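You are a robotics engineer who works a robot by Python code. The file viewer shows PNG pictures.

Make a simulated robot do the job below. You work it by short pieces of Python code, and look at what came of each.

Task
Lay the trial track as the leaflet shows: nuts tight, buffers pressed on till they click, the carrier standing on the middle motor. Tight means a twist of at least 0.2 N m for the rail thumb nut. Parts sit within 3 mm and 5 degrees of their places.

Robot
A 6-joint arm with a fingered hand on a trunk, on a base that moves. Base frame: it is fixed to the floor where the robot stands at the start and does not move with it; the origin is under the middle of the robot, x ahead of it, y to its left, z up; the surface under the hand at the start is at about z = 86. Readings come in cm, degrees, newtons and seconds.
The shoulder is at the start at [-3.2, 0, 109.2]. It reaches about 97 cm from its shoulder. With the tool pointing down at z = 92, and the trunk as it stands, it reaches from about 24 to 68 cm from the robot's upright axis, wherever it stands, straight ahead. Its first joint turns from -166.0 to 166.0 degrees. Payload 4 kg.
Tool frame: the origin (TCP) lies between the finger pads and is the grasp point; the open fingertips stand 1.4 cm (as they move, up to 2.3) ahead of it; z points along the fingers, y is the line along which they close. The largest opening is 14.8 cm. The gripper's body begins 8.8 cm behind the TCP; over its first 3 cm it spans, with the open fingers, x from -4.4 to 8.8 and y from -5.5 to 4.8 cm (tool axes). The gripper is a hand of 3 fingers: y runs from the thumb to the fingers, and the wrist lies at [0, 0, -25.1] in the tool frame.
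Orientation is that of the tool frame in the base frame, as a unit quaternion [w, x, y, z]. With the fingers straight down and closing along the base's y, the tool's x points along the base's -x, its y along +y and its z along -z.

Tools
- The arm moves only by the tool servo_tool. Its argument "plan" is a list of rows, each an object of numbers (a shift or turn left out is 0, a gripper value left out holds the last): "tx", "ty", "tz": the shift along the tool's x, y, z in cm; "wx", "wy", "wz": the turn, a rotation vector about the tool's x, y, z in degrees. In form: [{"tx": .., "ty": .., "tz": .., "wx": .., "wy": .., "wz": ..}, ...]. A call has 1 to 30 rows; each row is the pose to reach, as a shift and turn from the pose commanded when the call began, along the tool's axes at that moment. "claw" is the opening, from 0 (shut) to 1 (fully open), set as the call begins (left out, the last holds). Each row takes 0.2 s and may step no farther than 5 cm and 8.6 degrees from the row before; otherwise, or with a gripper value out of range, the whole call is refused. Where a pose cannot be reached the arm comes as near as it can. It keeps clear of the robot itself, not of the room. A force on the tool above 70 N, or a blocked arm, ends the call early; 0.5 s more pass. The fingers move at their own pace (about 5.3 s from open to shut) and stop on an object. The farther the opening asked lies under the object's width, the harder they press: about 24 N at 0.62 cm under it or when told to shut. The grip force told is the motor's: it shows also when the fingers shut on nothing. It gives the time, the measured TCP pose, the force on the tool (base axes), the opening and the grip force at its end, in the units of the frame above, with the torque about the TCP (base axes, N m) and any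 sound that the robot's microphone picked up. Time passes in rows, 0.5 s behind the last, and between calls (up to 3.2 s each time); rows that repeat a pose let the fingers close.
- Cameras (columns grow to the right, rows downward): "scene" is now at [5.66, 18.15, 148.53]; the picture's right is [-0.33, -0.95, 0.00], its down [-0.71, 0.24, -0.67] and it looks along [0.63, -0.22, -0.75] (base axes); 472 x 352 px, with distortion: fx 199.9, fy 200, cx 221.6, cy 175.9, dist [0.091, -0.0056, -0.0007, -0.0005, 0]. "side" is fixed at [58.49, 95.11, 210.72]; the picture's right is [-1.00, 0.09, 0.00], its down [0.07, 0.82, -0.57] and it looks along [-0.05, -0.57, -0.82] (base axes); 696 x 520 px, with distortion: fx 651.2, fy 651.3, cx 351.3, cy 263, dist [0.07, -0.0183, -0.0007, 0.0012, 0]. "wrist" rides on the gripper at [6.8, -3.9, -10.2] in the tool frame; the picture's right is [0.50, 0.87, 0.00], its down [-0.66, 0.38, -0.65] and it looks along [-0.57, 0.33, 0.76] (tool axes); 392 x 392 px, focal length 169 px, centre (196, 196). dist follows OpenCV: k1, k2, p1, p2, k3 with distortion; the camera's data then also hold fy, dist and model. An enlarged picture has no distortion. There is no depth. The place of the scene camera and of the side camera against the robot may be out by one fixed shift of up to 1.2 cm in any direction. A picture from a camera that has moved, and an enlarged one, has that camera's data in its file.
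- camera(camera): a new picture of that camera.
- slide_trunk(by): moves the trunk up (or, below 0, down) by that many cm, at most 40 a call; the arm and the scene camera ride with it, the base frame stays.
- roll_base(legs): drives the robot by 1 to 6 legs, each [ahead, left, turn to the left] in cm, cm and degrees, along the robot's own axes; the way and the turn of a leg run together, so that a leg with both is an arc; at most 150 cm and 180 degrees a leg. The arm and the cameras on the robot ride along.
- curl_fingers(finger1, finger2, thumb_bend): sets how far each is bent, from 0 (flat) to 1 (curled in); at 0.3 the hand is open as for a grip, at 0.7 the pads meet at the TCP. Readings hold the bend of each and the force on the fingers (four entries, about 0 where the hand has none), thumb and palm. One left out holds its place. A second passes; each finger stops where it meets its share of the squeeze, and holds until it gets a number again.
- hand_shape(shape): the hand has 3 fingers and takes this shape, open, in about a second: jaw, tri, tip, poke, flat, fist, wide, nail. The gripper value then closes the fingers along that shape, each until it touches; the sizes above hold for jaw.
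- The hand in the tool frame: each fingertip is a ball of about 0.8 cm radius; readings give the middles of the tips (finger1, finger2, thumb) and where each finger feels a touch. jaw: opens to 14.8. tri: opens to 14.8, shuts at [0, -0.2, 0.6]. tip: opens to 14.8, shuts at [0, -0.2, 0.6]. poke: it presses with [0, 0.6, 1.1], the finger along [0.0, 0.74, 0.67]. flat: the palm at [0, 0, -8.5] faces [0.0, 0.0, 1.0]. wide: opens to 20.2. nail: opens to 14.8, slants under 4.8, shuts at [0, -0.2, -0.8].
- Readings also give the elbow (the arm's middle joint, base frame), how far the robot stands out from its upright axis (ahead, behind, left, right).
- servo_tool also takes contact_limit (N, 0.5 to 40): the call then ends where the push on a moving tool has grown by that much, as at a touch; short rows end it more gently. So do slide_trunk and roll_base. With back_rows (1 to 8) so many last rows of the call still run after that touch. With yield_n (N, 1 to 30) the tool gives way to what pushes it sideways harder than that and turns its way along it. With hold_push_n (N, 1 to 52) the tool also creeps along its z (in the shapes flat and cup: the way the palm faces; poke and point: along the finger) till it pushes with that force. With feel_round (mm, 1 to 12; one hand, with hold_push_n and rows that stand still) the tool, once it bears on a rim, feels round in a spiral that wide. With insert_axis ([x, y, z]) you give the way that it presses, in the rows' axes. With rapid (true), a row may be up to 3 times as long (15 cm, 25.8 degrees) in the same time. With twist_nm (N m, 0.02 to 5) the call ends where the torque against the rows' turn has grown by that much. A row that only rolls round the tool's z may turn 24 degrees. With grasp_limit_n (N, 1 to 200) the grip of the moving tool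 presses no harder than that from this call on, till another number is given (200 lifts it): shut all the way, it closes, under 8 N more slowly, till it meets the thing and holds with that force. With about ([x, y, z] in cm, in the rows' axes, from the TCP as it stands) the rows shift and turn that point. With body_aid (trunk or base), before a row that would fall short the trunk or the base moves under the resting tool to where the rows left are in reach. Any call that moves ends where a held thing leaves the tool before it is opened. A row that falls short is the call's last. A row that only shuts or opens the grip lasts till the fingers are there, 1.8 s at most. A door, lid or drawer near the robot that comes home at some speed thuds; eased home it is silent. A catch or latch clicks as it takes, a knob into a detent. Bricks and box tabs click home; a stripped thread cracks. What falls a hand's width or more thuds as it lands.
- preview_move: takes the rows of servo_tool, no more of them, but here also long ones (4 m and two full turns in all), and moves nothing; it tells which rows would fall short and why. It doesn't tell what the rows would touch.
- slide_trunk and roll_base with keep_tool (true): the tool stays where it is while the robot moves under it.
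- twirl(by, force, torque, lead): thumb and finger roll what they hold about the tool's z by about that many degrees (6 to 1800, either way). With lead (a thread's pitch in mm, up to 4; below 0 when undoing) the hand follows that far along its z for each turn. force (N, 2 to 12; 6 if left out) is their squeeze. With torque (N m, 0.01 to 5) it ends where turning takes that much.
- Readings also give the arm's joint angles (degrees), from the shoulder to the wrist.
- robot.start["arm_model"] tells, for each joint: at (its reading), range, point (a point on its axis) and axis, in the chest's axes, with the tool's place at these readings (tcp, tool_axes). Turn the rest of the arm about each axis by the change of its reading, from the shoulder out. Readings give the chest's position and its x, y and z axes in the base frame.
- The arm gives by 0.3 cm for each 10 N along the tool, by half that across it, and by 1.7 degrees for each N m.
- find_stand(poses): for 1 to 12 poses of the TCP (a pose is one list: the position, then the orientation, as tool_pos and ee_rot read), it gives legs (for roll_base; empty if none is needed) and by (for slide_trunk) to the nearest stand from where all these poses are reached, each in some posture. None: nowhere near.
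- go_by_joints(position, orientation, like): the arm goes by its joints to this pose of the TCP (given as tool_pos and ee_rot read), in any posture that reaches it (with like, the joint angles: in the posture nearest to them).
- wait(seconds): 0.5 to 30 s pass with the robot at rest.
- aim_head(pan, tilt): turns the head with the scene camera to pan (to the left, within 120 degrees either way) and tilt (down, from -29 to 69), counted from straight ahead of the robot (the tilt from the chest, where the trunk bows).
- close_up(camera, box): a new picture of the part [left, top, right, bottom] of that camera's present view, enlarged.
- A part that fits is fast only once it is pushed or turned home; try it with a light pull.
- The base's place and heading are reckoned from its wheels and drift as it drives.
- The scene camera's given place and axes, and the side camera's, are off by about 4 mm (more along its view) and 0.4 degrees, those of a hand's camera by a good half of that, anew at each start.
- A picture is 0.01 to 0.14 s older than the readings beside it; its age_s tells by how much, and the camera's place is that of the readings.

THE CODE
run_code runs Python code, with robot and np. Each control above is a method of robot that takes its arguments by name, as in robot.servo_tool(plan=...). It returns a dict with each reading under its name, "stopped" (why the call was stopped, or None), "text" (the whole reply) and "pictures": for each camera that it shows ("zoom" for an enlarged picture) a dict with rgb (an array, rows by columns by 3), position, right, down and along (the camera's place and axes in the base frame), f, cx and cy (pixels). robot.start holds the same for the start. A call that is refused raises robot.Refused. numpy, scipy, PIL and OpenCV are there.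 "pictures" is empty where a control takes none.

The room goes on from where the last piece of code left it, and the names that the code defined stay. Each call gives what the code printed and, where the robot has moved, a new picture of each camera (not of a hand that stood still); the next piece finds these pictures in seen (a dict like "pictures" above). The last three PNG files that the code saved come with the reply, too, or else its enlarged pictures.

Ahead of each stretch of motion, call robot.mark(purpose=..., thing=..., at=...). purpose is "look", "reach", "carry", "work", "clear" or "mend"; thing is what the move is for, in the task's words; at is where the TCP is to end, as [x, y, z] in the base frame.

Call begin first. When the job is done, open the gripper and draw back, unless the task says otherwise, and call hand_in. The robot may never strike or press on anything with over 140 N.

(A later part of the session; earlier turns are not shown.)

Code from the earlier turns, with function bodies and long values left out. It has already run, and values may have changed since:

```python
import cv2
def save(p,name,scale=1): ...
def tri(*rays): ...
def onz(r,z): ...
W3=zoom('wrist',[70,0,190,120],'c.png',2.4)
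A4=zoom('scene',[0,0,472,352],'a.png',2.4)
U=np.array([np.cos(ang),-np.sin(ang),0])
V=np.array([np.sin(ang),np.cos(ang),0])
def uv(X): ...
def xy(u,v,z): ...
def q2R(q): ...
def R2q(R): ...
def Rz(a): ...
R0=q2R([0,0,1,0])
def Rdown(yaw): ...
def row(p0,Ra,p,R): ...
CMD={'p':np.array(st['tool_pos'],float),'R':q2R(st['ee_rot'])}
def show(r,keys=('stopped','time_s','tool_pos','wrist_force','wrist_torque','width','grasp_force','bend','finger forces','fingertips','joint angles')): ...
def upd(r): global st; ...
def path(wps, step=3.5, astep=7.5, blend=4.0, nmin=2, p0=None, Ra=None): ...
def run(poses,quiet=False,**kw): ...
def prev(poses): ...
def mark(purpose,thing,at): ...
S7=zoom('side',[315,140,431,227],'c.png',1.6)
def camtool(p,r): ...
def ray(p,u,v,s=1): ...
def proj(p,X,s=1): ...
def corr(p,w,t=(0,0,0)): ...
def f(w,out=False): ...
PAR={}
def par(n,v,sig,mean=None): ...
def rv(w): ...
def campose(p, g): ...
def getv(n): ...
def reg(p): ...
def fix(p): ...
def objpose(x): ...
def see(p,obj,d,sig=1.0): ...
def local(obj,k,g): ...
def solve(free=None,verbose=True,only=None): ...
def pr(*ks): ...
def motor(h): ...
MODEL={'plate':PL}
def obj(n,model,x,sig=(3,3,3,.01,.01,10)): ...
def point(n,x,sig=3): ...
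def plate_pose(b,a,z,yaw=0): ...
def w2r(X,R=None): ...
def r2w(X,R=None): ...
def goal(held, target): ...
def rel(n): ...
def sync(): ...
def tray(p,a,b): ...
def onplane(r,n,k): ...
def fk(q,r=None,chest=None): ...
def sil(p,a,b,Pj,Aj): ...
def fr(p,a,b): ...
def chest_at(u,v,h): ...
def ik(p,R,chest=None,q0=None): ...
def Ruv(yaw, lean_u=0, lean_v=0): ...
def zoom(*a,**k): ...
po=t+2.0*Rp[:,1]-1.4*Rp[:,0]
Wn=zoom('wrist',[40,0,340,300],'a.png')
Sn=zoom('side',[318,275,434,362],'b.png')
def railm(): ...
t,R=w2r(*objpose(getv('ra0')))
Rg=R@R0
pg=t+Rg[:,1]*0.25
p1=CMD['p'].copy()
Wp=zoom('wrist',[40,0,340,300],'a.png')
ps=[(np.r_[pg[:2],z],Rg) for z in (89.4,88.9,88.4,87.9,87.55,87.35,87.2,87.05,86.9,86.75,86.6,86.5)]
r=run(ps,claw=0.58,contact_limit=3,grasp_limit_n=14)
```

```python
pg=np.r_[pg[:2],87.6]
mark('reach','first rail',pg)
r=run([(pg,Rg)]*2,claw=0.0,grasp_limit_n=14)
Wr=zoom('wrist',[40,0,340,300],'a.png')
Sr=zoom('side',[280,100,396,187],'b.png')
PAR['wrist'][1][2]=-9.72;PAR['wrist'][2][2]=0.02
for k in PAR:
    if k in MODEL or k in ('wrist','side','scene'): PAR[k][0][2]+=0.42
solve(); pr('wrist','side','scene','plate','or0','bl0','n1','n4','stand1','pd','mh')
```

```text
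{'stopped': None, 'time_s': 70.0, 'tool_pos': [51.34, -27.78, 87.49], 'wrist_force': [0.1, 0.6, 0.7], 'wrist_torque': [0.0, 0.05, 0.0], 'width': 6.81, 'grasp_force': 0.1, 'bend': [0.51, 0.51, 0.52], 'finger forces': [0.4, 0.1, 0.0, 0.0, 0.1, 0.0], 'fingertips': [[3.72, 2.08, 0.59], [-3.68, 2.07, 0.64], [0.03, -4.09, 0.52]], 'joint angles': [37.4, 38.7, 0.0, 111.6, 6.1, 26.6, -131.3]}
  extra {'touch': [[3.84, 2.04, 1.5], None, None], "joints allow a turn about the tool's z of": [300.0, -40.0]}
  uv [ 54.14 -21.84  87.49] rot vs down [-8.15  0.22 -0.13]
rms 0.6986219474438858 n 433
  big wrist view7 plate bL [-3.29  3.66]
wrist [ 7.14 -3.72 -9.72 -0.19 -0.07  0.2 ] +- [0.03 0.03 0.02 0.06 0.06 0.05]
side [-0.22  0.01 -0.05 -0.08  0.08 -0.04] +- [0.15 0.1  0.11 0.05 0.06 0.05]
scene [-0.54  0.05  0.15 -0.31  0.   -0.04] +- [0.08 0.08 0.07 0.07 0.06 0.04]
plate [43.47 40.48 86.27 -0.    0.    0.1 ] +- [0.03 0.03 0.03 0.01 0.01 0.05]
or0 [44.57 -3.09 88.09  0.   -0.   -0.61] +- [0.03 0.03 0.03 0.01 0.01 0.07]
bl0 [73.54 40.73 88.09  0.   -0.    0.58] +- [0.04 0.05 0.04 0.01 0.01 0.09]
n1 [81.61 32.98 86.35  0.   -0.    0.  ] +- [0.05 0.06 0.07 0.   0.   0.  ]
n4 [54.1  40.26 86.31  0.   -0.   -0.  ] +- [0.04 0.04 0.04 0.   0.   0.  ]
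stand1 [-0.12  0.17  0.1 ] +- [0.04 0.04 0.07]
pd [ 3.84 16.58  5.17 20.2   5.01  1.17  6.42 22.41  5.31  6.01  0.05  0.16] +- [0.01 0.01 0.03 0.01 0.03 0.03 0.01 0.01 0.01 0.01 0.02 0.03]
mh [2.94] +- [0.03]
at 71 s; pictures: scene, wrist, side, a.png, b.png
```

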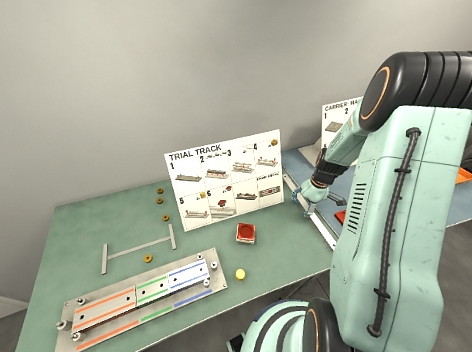

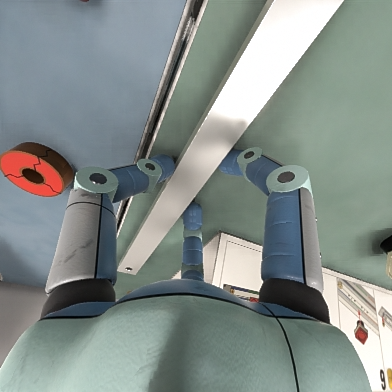

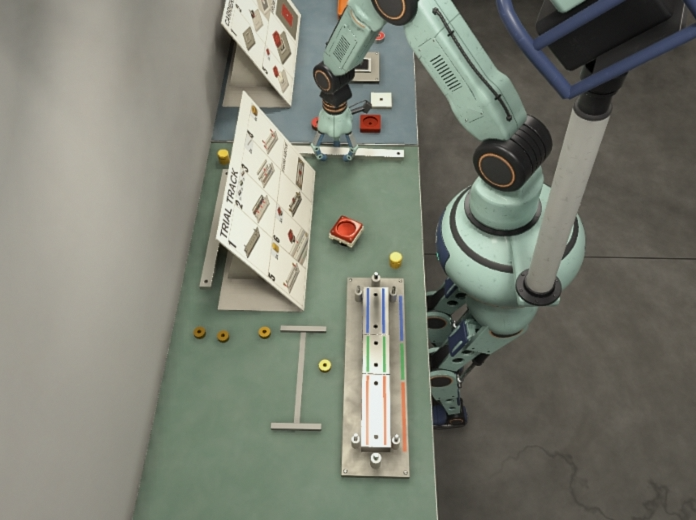

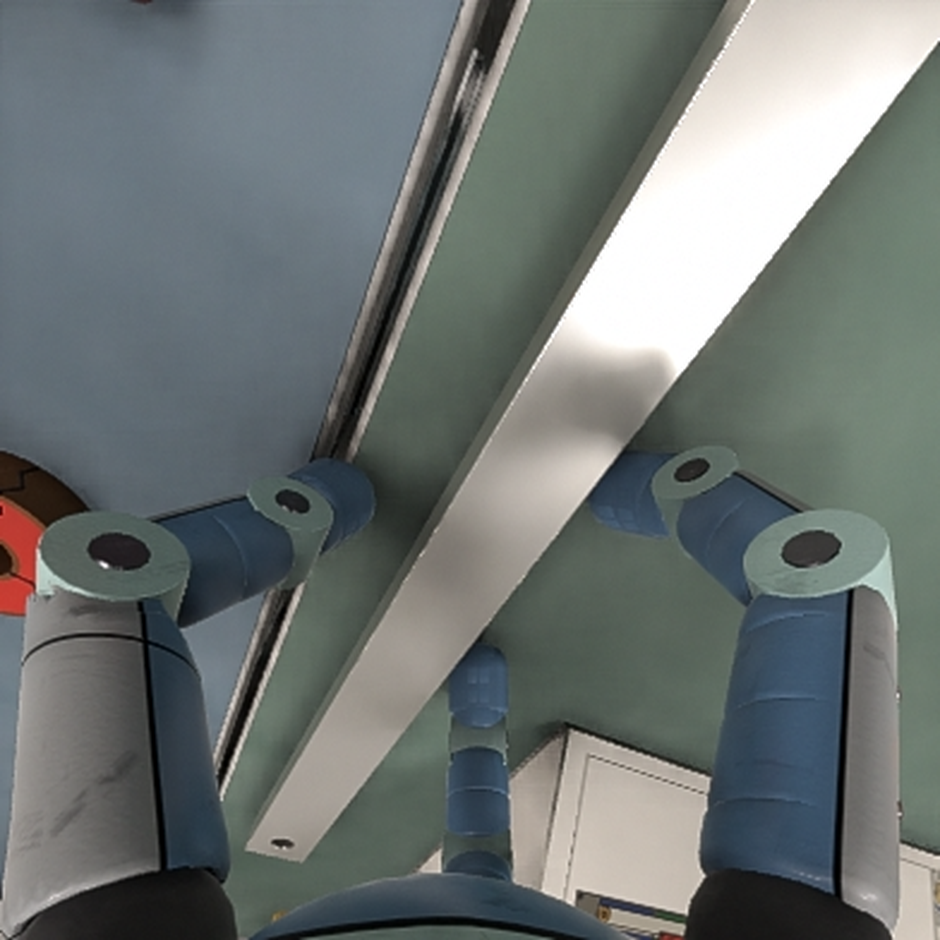

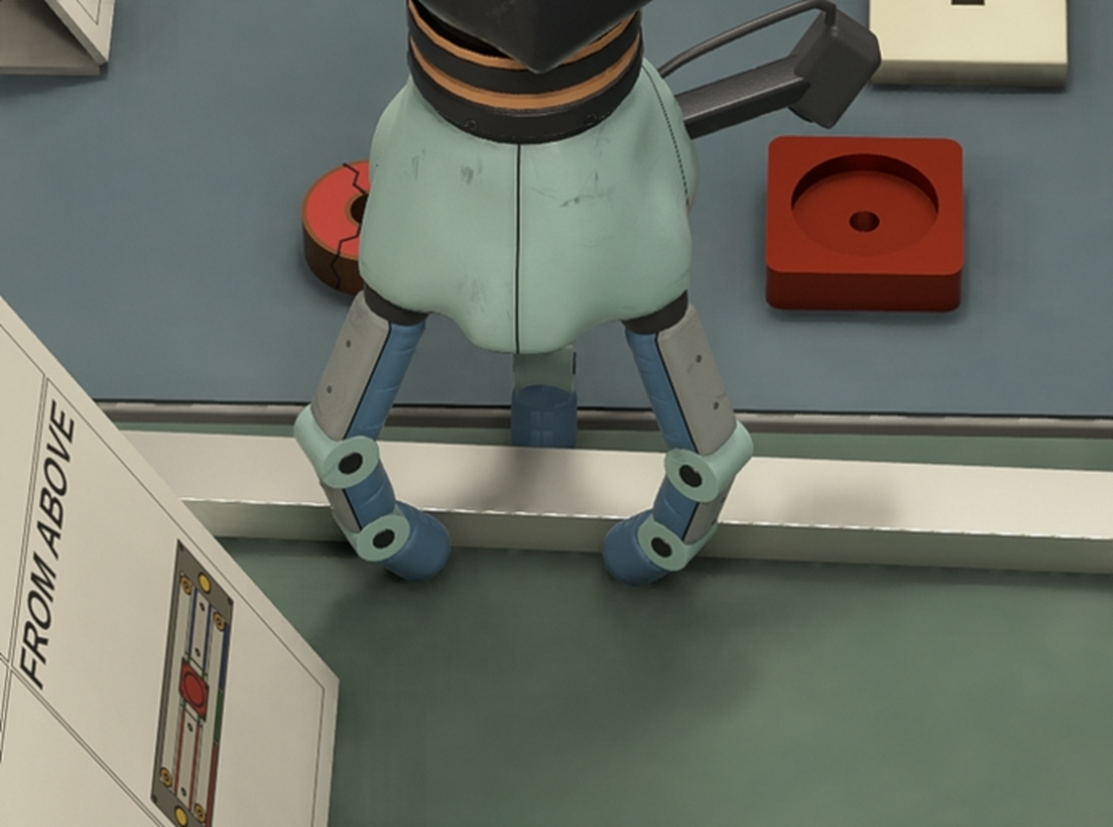

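```python
r=run([(pg,Rg)],claw=0.0,grasp_limit_n=14)
Wr=zoom('wrist',[40,0,340,300],'a.png')
Sr=zoom('side',[280,100,396,187],'b.png')
PAR['wrist'][1][2]=-10.57
for k in PAR:
    if k in MODEL or k in ('side','scene'): PAR[k][0][2]+=0.85
PAR['wrist'][0][2]=-10.57
solve(); pr('wrist','side','scene','plate','or0','bl0','n1','n4','stand1','pd','mh')
```

```text
{'stopped': None, 'time_s': 71.8, 'tool_pos': [51.38, -27.59, 87.64], 'wrist_force': [-1.3, 1.0, 2.6], 'wrist_torque': [0.09, 0.04, 0.01], 'width': 3.89, 'grasp_force': 0.1, 'bend': [0.6, 0.55, 0.61], 'finger forces': [4.3, 0.1, 0.1, 0.1, 1.0, 0.1], 'fingertips': [[2.05, 1.42, 0.7], [-3.13, 1.75, 0.69], [0.01, -2.5, 0.64]], 'joint angles': [37.4, 38.7, 0.0, 111.5, 6.0, 26.9, -131.1]}
  extra {'mean force': [-1.62, 1.33, 2.68], 'touch': [[2.18, 0.88, 1.15], None, [-0.07, -1.9, 0.61]], "joints allow a turn about the tool's z of": [300.0, -40.0]}
  uv [ 54.15 -21.64  87.64] rot vs down [-8.26  0.34 -0.02]
rms 0.6986651219188863 n 433
  big wrist view7 plate bL [-3.31  3.7 ]
wrist [  7.13  -3.72 -10.57  -0.18  -0.07   0.2 ] +- [0.03 0.03 0.02 0.06 0.06 0.05]
side [-0.21  0.01  0.78 -0.07  0.08 -0.03] +- [0.15 0.1  0.11 0.05 0.06 0.05]
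scene [-0.53  0.05  0.99 -0.3   0.   -0.04] +- [0.08 0.08 0.07 0.07 0.06 0.04]
plate [43.48 40.47 87.12 -0.    0.    0.1 ] +- [0.03 0.03 0.03 0.01 0.01 0.05]
or0 [44.58 -3.1  88.94  0.   -0.   -0.61] +- [0.03 0.03 0.03 0.01 0.01 0.07]
bl0 [73.54 40.72 88.94  0.   -0.    0.57] +- [0.04 0.05 0.04 0.01 0.01 0.09]
n1 [81.61 32.97 87.2   0.   -0.    0.  ] +- [0.05 0.06 0.07 0.   0.   0.  ]
n4 [54.11 40.25 87.16 -0.    0.   -0.  ] +- [0.04 0.04 0.04 0.   0.   0.  ]
stand1 [-0.12  0.17  0.1 ] +- [0.04 0.04 0.07]
pd [ 3.84 16.58  5.17 20.2   5.01  1.17  6.42 22.41  5.31  6.01  0.05  0.16] +- [0.01 0.01 0.03 0.01 0.03 0.03 0.01 0.01 0.01 0.01 0.02 0.03]
mh [2.94] +- [0.03]
at 72 s; pictures: scene, wrist, side, a.png, b.png
```

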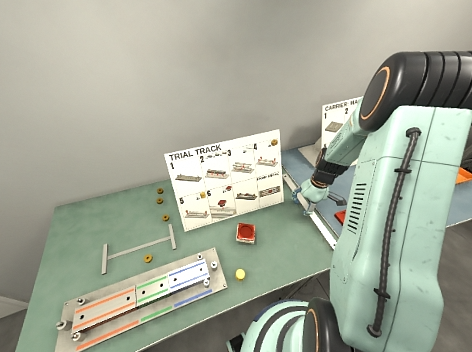

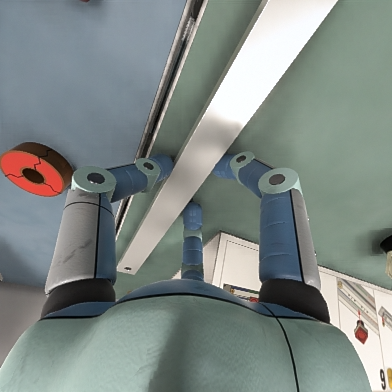

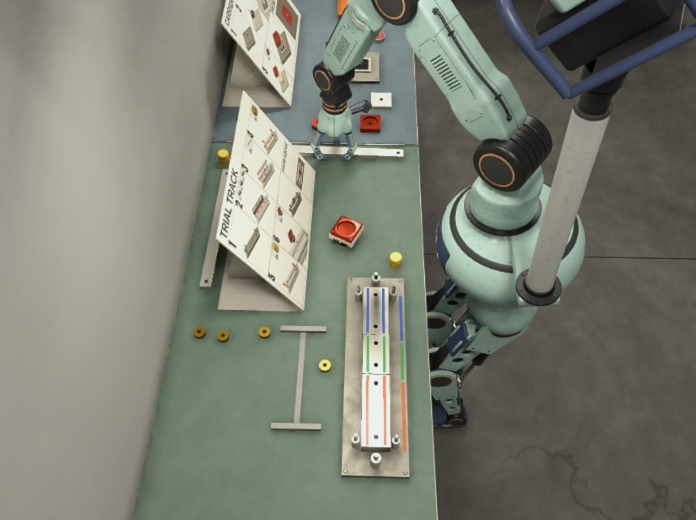

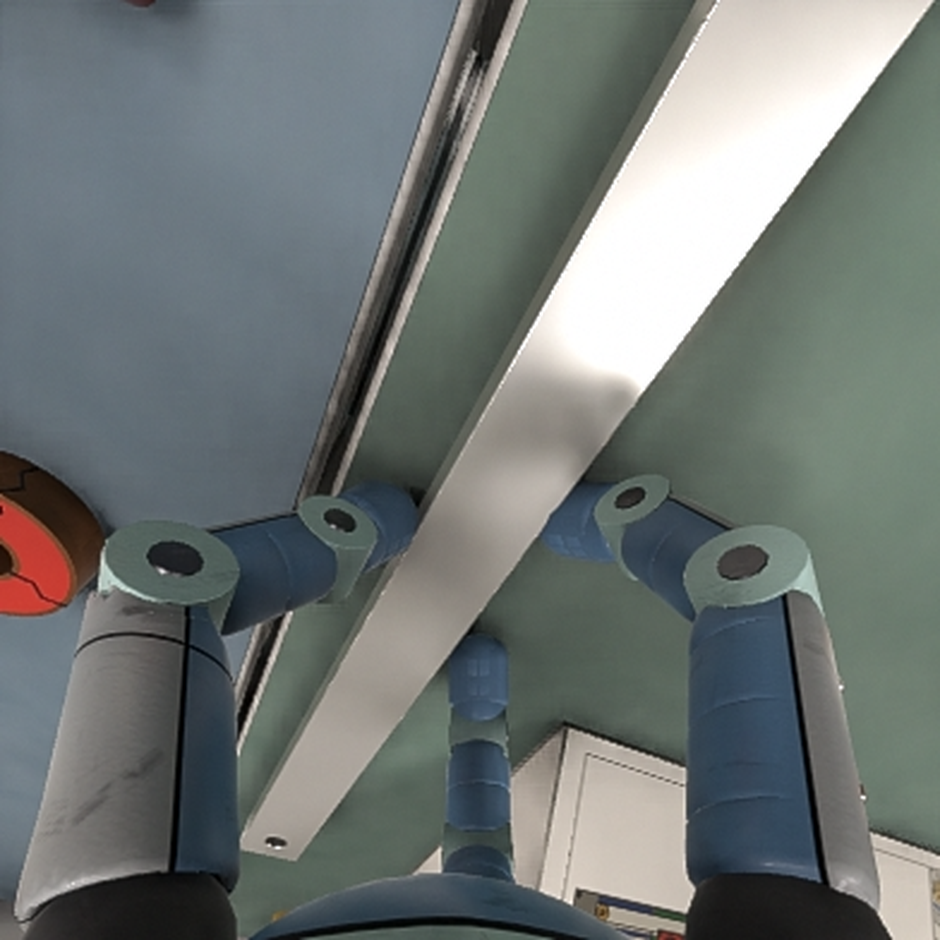

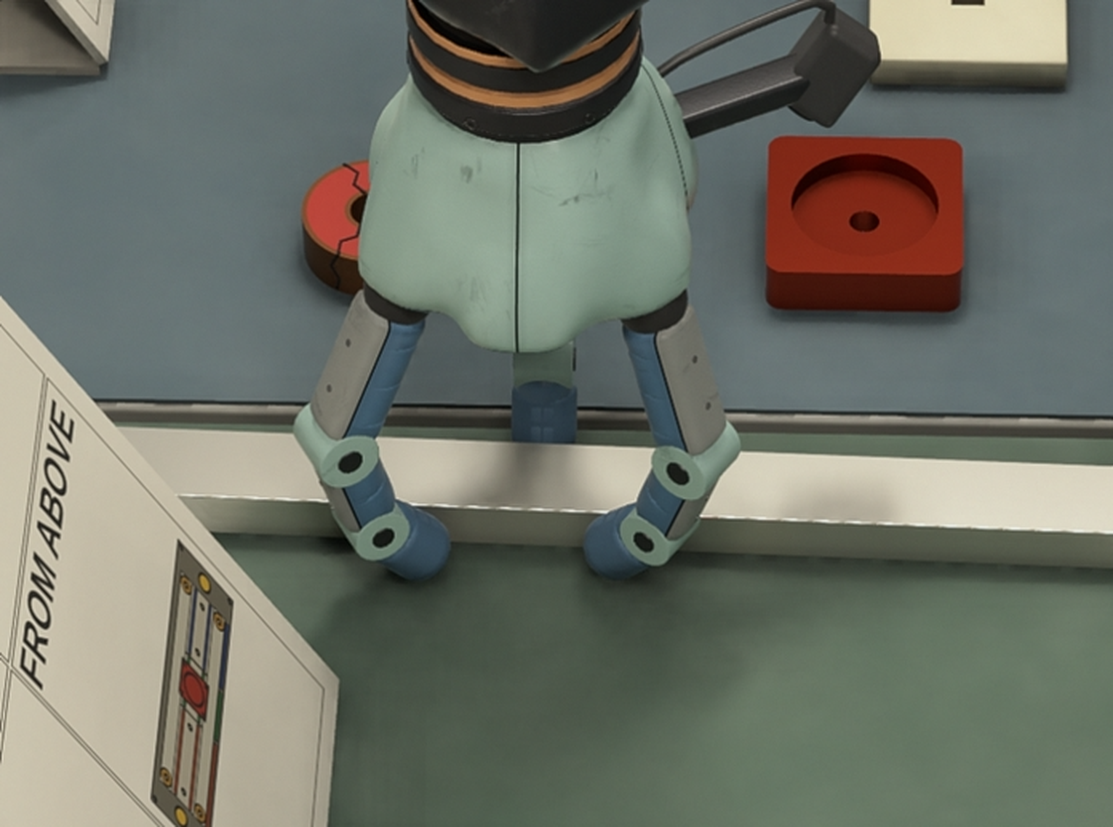

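```python
r=upd(robot.wait(seconds=1.0)); show(r)
Wr=zoom('wrist',[40,0,340,300],'a.png')
Sr=zoom('side',[280,100,396,187],'b.png')
```

```text
{'stopped': None, 'time_s': 72.8, 'tool_pos': [51.26, -27.65, 87.48], 'wrist_force': [-0.2, -0.5, 0.0], 'wrist_torque': [-0.06, 0.05, 0.01], 'width': 3.19, 'grasp_force': 14.0, 'bend': [0.67, 0.65, 0.61], 'finger forces': [10.4, 4.8, 0.0, 0.1, 16.4, 0.0], 'fingertips': [[1.06, 1.2, 0.45], [-1.55, 1.34, 0.12], [-0.02, -2.47, 0.57]], 'joint angles': [37.4, 38.7, 0.0, 111.6, 6.0, 26.5, -131.2]}
  extra {'mean force': [-1.13, 0.85, 1.74], 'touch': [[0.98, 0.7, 0.37], [-1.66, 0.78, 0.21], [0.09, -1.96, 0.63]]}
  uv [ 54.04 -21.72  87.48] rot vs down [-8.15  0.11 -0.12]
at 73 s; pictures: scene, wrist, side, a.png, b.png
```

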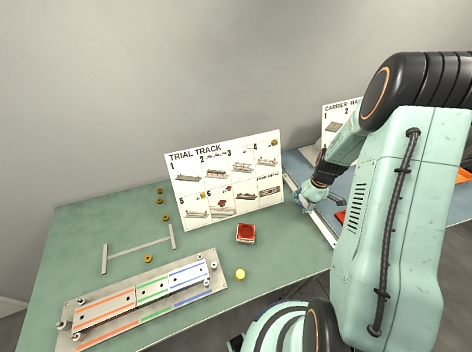

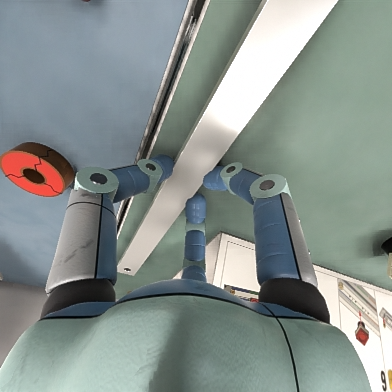

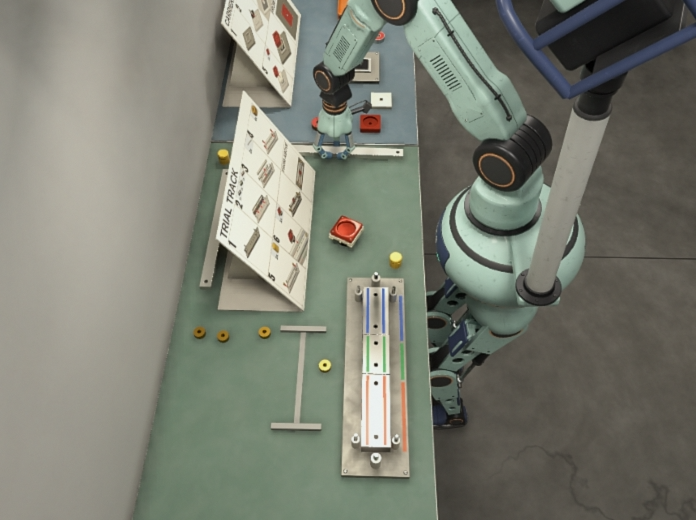

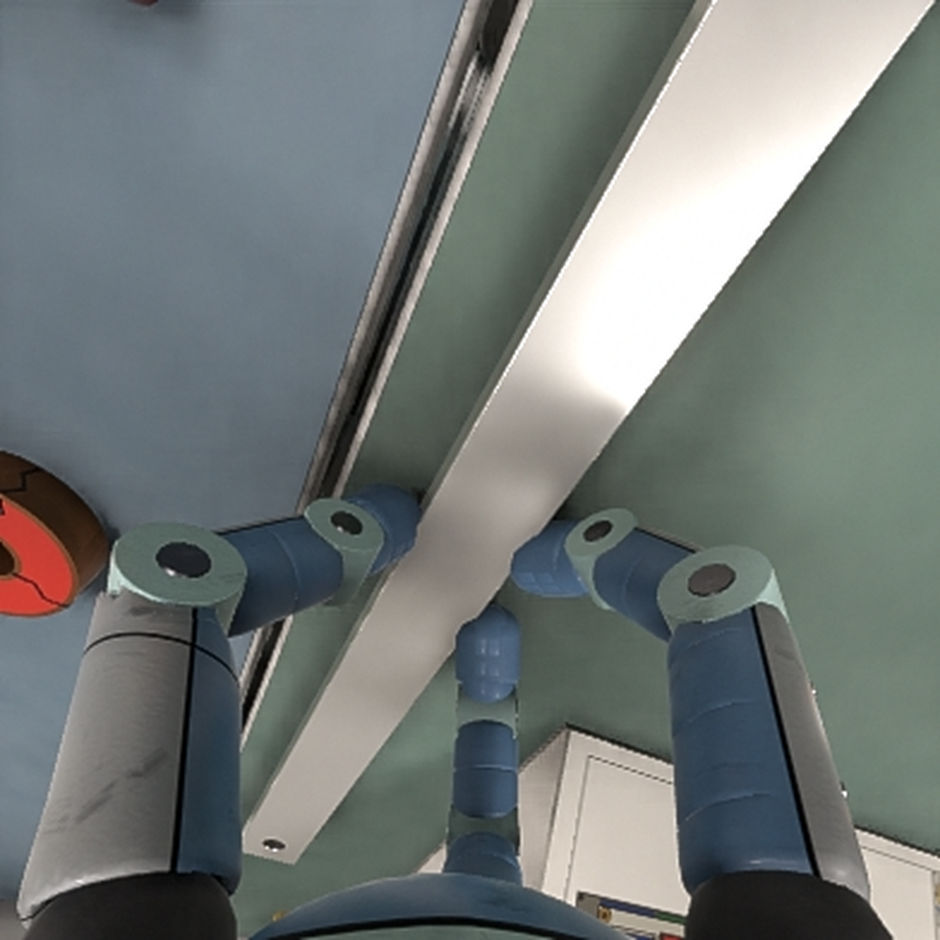

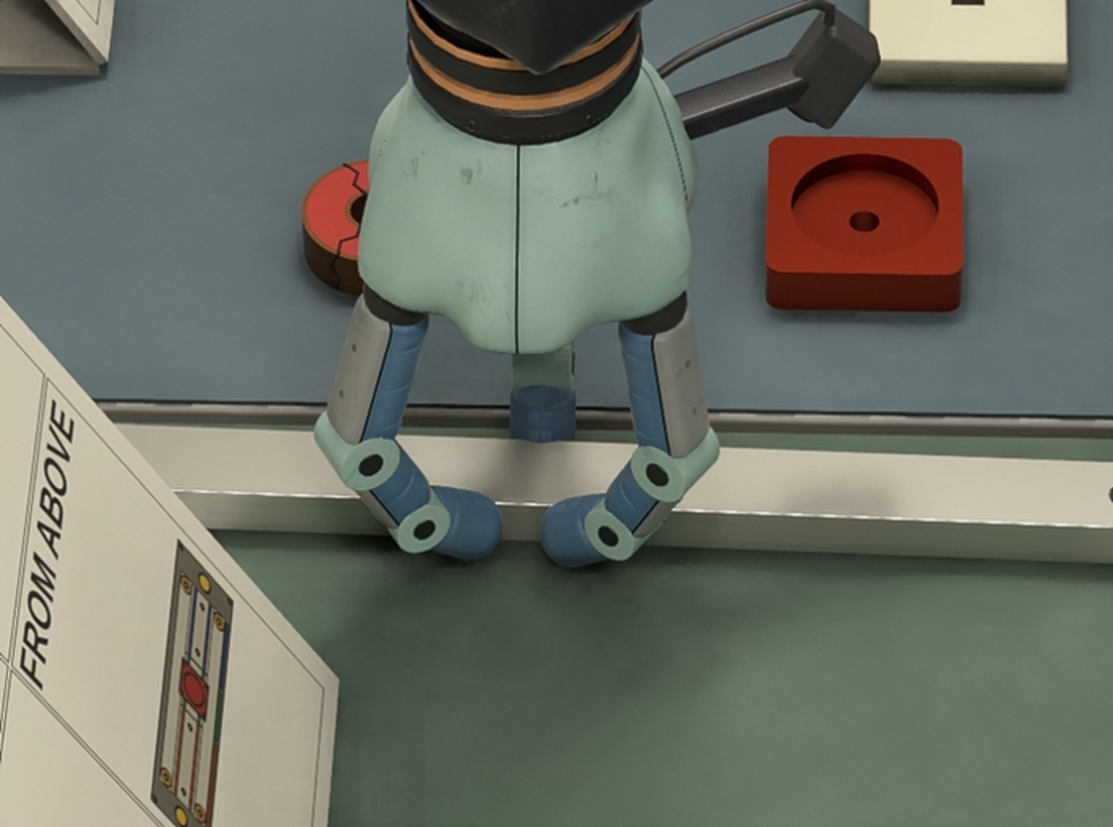

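```python
t,R=w2r(*plate_pose(3.85,0,4.3,90)); Rp=R@R0
mark('carry','first rail',t+0.6*Rp[:,1]+[0,0,0.2])
r=run([(pg+[0,0,z],Rg) for z in (0.4,1.1,1.9,2.7,3.2)])
Ws=zoom('wrist',[40,0,340,300],'a.png')
Ss=zoom('side',[280,100,416,202],'b.png')
Cs=zoom('scene',[265,160,385,250],'c.png')
```

```text
{'stopped': None, 'time_s': 74.2, 'tool_pos': [51.23, -27.69, 90.83], 'wrist_force': [1.4, 0.4, -4.0], 'wrist_torque': [0.0, -0.01, 0.01], 'width': 2.95, 'grasp_force': 14.1, 'bend': [0.69, 0.66, 0.62], 'finger forces': [11.9, 3.5, 0.1, 0.0, 15.7, 0.0], 'fingertips': [[0.54, 1.29, 0.29], [-1.42, 1.11, 0.07], [-0.02, -2.47, 0.57]], 'joint angles': [37.7, 34.6, 0.0, 111.9, 5.5, 30.4, -130.8]}
  extra {'touch': [[0.69, 0.76, 0.44], [-1.41, 0.58, 0.16], [0.0, -1.89, 0.52]], "joints allow a turn about the tool's z of": [300.0, -40.0]}
  uv [ 54.02 -21.76  90.83] rot vs down [-8.15  0.22 -0.13]
at 74 s; pictures: scene, wrist, side, a.png, b.png, c.png
```

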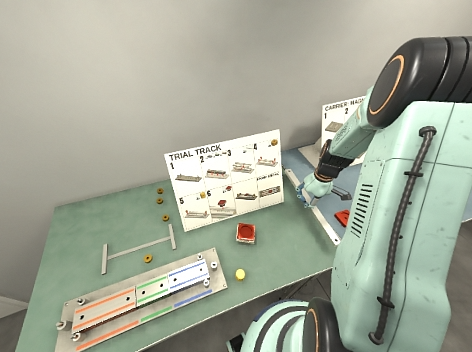

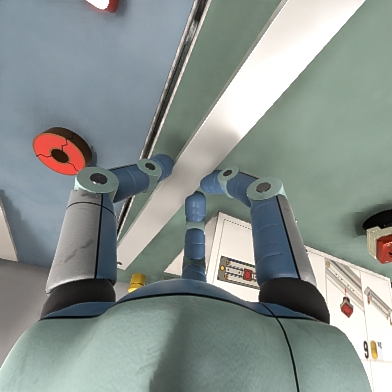

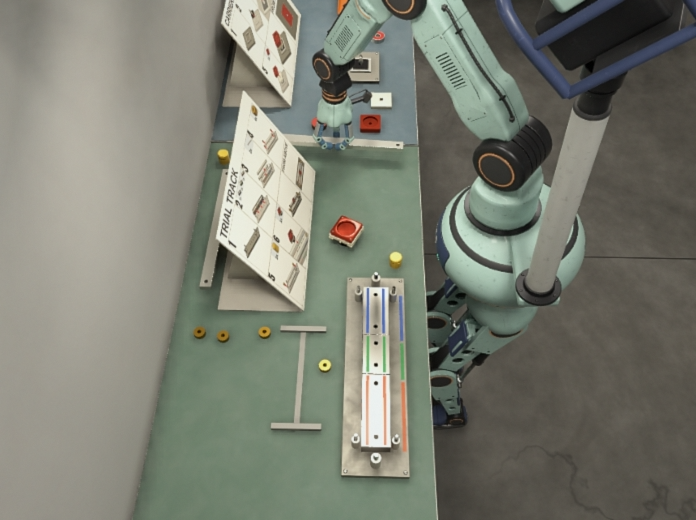

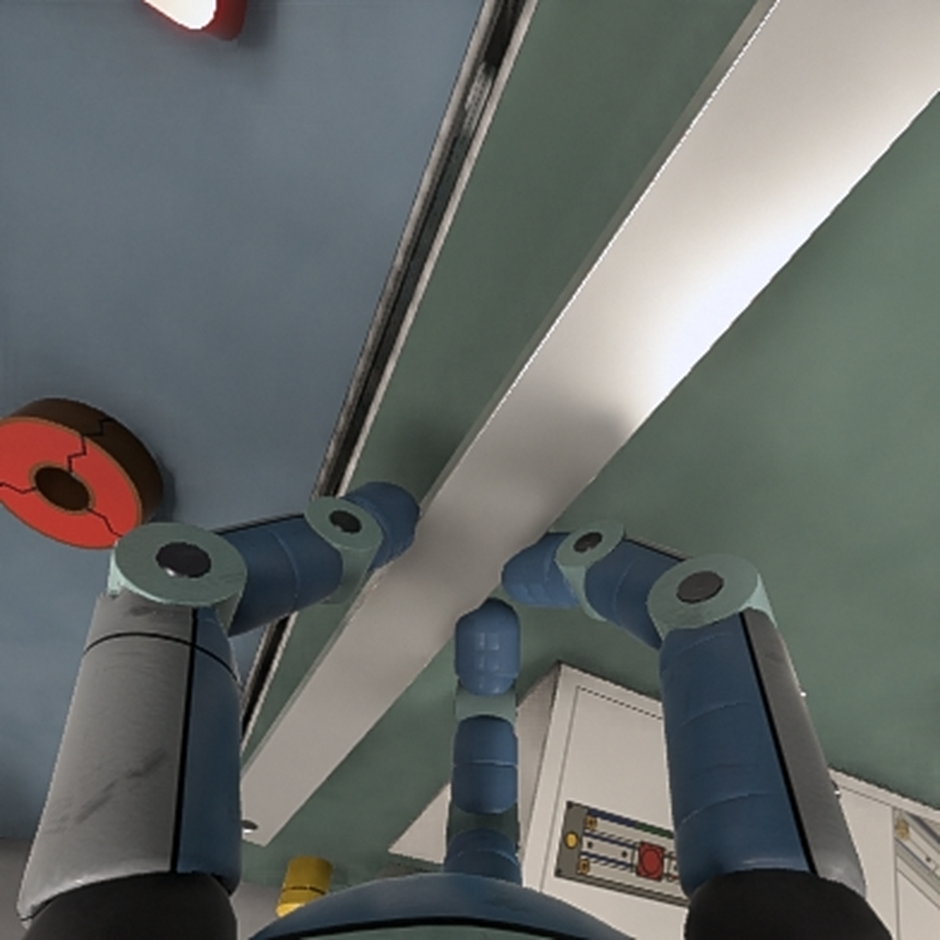

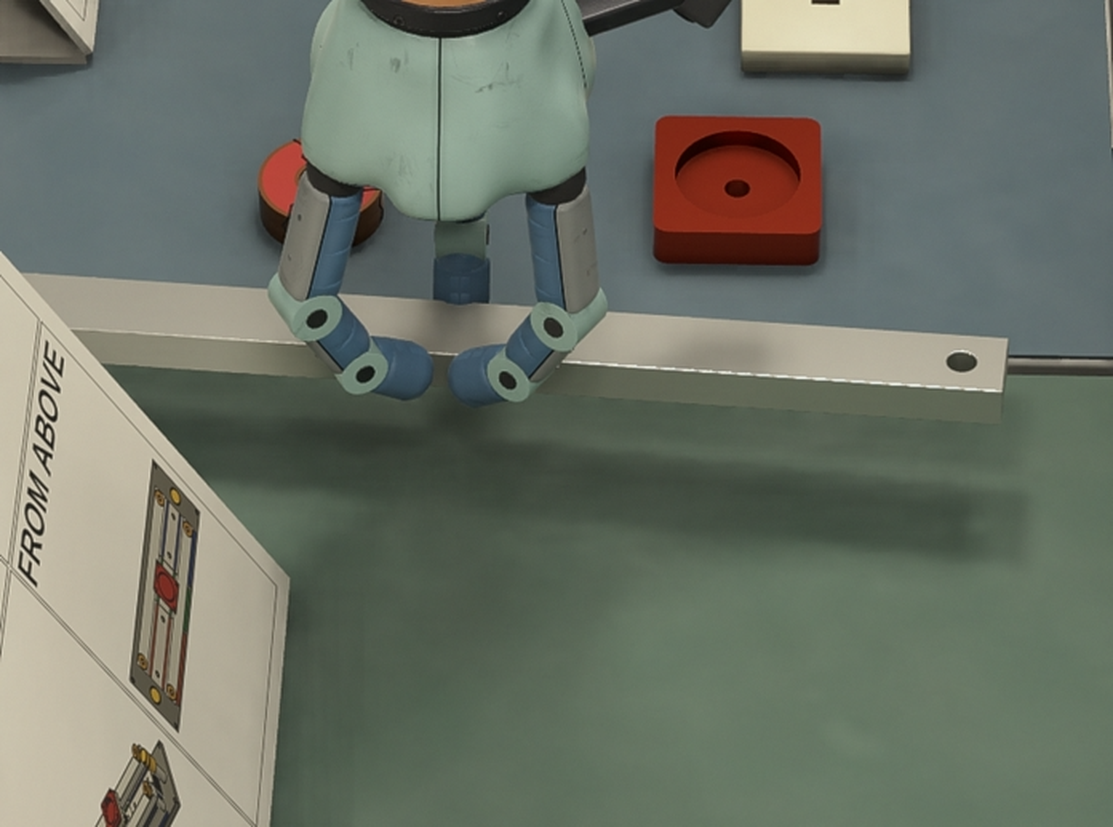

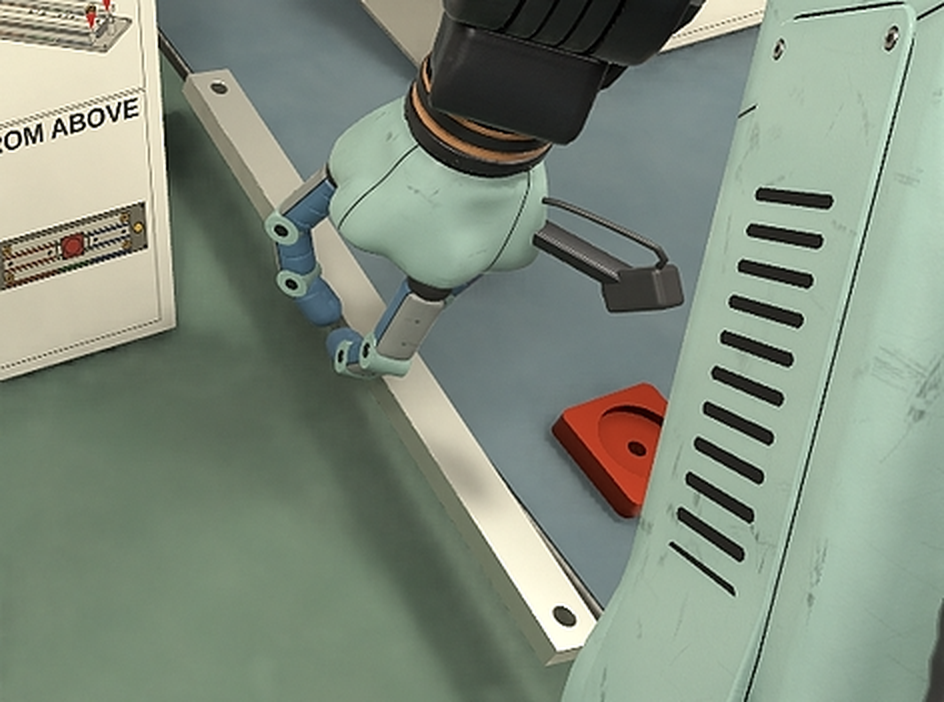

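```python
Ws2=zoom('wrist',[40,0,340,300])
a=cv2.GaussianBlur(Ws['rgb'].astype(float).mean(2),(0,0),1);b=cv2.GaussianBlur(Ws2['rgb'].astype(float).mean(2),(0,0),1)
nd=(np.abs(a-b)>25).sum(); print('changed px',nd)
assert nd<150
Rp=Rz(2.5)@R@R0
po=t+0.6*Rp[:,1]; po[2]=95.2
ps=path([(xy(52,-21.7,95),Rg),(xy(44.5,-20,98),Ruv(10)),(xy(45,8,98),Ruv(75)),(po+[0,0,2.3],Rp),(po,Rp)],step=3.0,astep=5.5,blend=3)
print(len(ps),prev(ps)); assert prev(ps).startswith('every')
def leafgap(X):
    u,v,z=uv(X); 
    return max((59.4+(z-86)*0.57-u)*0.87,-15.3-v,v-26.9,z-112.5)
print(min(leafgap(p-R_[:,0]*s+[0,0,-1.5]+R_[:,1]*w) for p,R_ in ps for s in np.linspace(-18,18,19) for w in (-2,.7)))
r=run(ps)
Wt=zoom('wrist',[40,0,340,300],'a.png')
St=zoom('side',[250,255,510,450],'b.png')
Ct=zoom('scene',[40,220,220,354],'c.png')
```

```text
changed px 16675
Traceback (most recent call last):
  File "code49", line 5, in <module>
    assert nd<150
           ^^^^^^
AssertionError
at 74 s; pictures: 168_zoom.png
```

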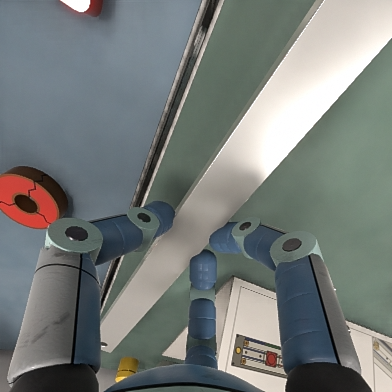

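```python
print(a.mean(),b.mean())
for y in (20,80,140,280,320):
    ga=np.abs(np.diff(a[y]));gb=np.abs(np.diff(b[y]))
    from scipy.signal import find_peaks
    print(y,find_peaks(ga,height=6)[0],find_peaks(gb,height=6)[0])
save(Ws2,'a.png',2.4)
```

```text
104.26142072708282 121.60618519565472
20 [194 198 202 211 215 301 309] [194 198 202 211 215 301 309]
80 [174 177 188 192 267 353] [174 177 188 192 267 353]
140 [155 165 168 226 299] [155 165 168 221 226 299]
280 [ 32  77  80  97  99 103 106 111 114 130 174 189 215 233 242 245 274 313 316 328 331] [ 32  77  80  96  99 103 106 111 114 130 174 189 215 233 242 245 274 313 316 328 331]
320 [ 22  74  77 100 139 188 215 223 225 233 235 278 324 327 347] [ 22  59  74  77 100 103 139 188 215 223 225 233 235 278 324 327 347]
at 74 s; pictures: a.png
```

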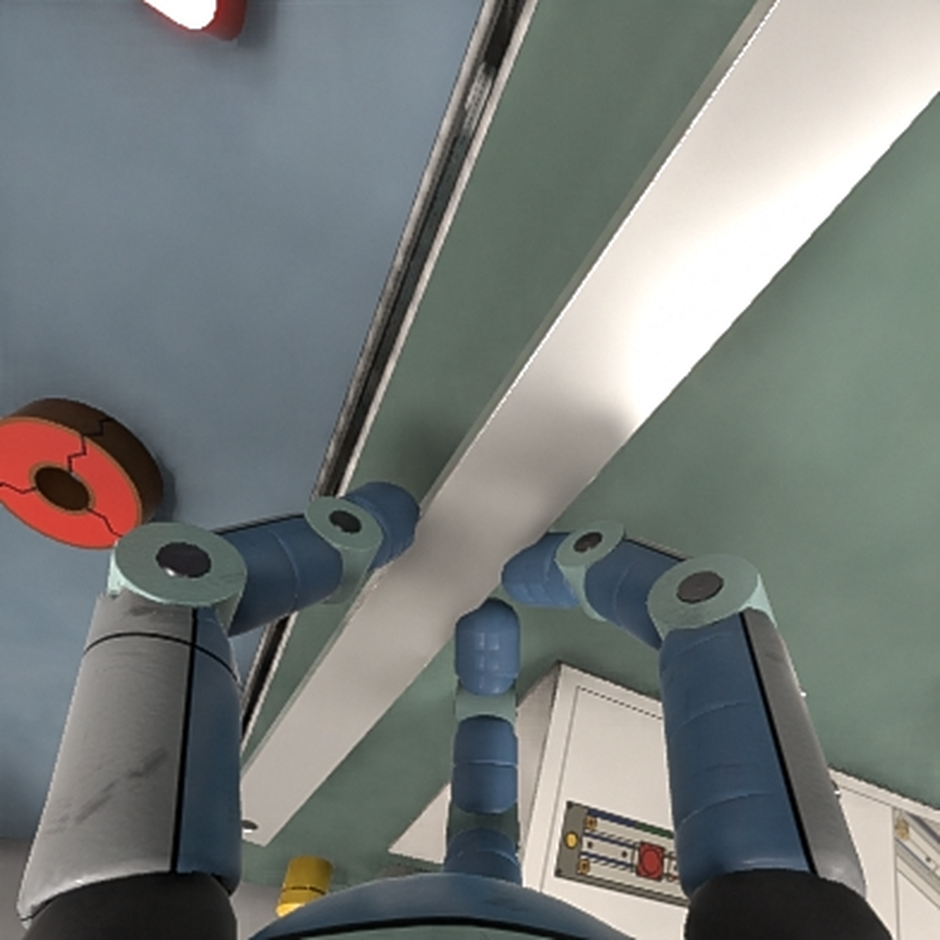

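```python
t,R=w2r(*plate_pose(3.85,0,4.3,90))
Rp=Rz(2.5)@R@R0
po=t+0.6*Rp[:,1]; po[2]=95.2
ps=path([(xy(52,-21.7,95),Rg),(xy(44.5,-20,97.5),Ruv(10)),(xy(45,8,97.5),Ruv(72)),(po+[0,0,2.0],Rp),(po,Rp)],step=3.0,astep=6,blend=3)
print(len(ps),prev(ps)); assert prev(ps).startswith('every')
def leafgap(X):
    u,v,z=uv(X); 
    return max((59.4+(z-86)*0.57-u)*0.87,-15.3-v,v-26.9,z-112.5)
g_=min(leafgap(p-R_[:,0]*s+[0,0,-1.5]+R_[:,1]*w) for p,R_ in ps for s in np.linspace(-18,18,19) for w in (-2,.7)); print(g_); assert g_>2
r=run(ps)
Wt=zoom('wrist',[40,0,340,300],'a.png')
St=zoom('side',[250,255,510,450],'b.png')
Ct=zoom('scene',[40,218,220,352],'c.png')
```

```text
29 every row is in reach
1.4239114758821272
Traceback (most recent call last):
  File "code51", line 10, in <module>
    g_=min(leafgap(p-R_[:,0]*s+[0,0,-1.5]+R_[:,1]*w) for p,R_ in ps for s in np.linspace(-18,18,19) for w in (-2,.7)); print(g_); assert g_>2
                                                                                                                                         ^^^^
AssertionError
at 74 s; pictures: scene, wrist, side
```

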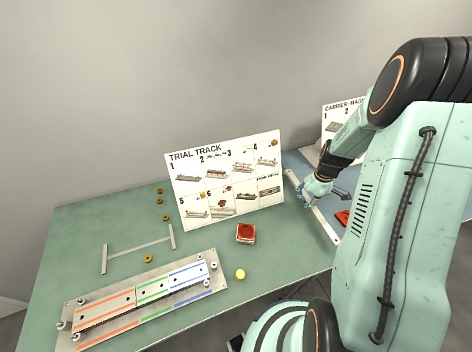

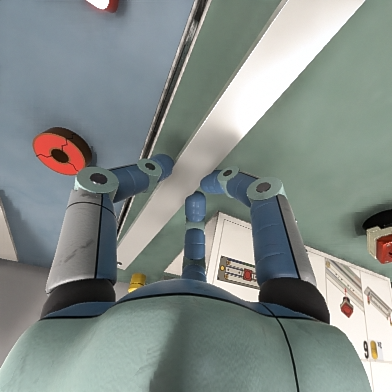

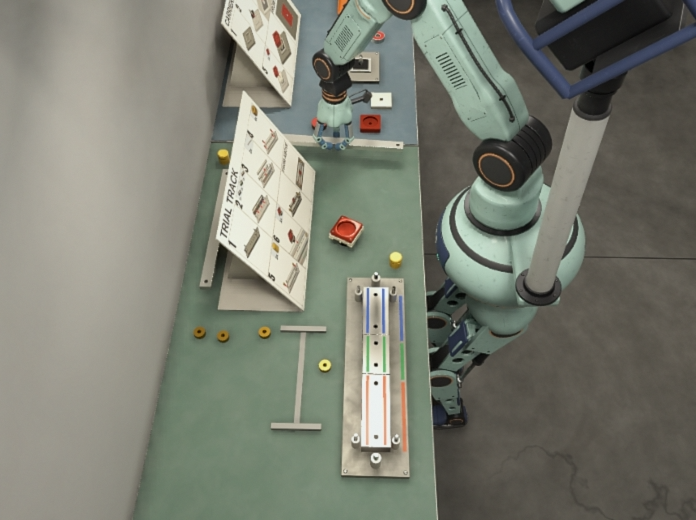

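```python
ps=path([(xy(52,-21.9,95),Rg),(xy(43.5,-21.3,98),Ruv(2)),(xy(45,8,98),Ruv(70)),(po+[0,0,2.0],Rp),(po,Rp)],step=3.1,astep=6.3,blend=3)
print(len(ps),prev(ps)); assert prev(ps).startswith('every')
g_=min(leafgap(p-R_[:,0]*s+[0,0,-1.5]+R_[:,1]*w) for p,R_ in ps for s in np.linspace(-18,18,19) for w in (-2,.7)); print(g_); assert g_>2
r=run(ps)
Wt=zoom('wrist',[40,0,340,300],'a.png')
St=zoom('side',[250,255,510,450],'b.png')
Ct=zoom('scene',[40,218,220,352],'c.png')
```

```text
29 every row is in reach
3.167874260709467
{'stopped': None, 'time_s': 80.5, 'tool_pos': [50.86, 34.78, 95.17], 'wrist_force': [-0.4, 0.1, -3.1], 'wrist_torque': [0.01, 0.03, -0.03], 'width': 2.96, 'grasp_force': 13.9, 'bend': [0.69, 0.66, 0.61], 'finger forces': [12.8, 5.4, 0.1, 0.0, 18.3, 0.1], 'fingertips': [[0.83, 1.14, 0.28], [-1.55, 1.08, 0.23], [-0.03, -2.53, 0.65]], 'joint angles': [-49.2, 27.8, 0.0, 115.9, -5.7, 33.7, -128.6]}
  extra {'touch': [[0.75, 0.67, 0.56], [-1.49, 0.48, 0.3], [0.03, -2.12, 0.61]], "joints allow a turn about the tool's z of": [300.0, -40.0]}
  uv [46.63 40.27 95.17] rot vs down [85.95  0.01  0.16]
at 80 s; pictures: scene, wrist, side, a.png, b.png, c.png
```

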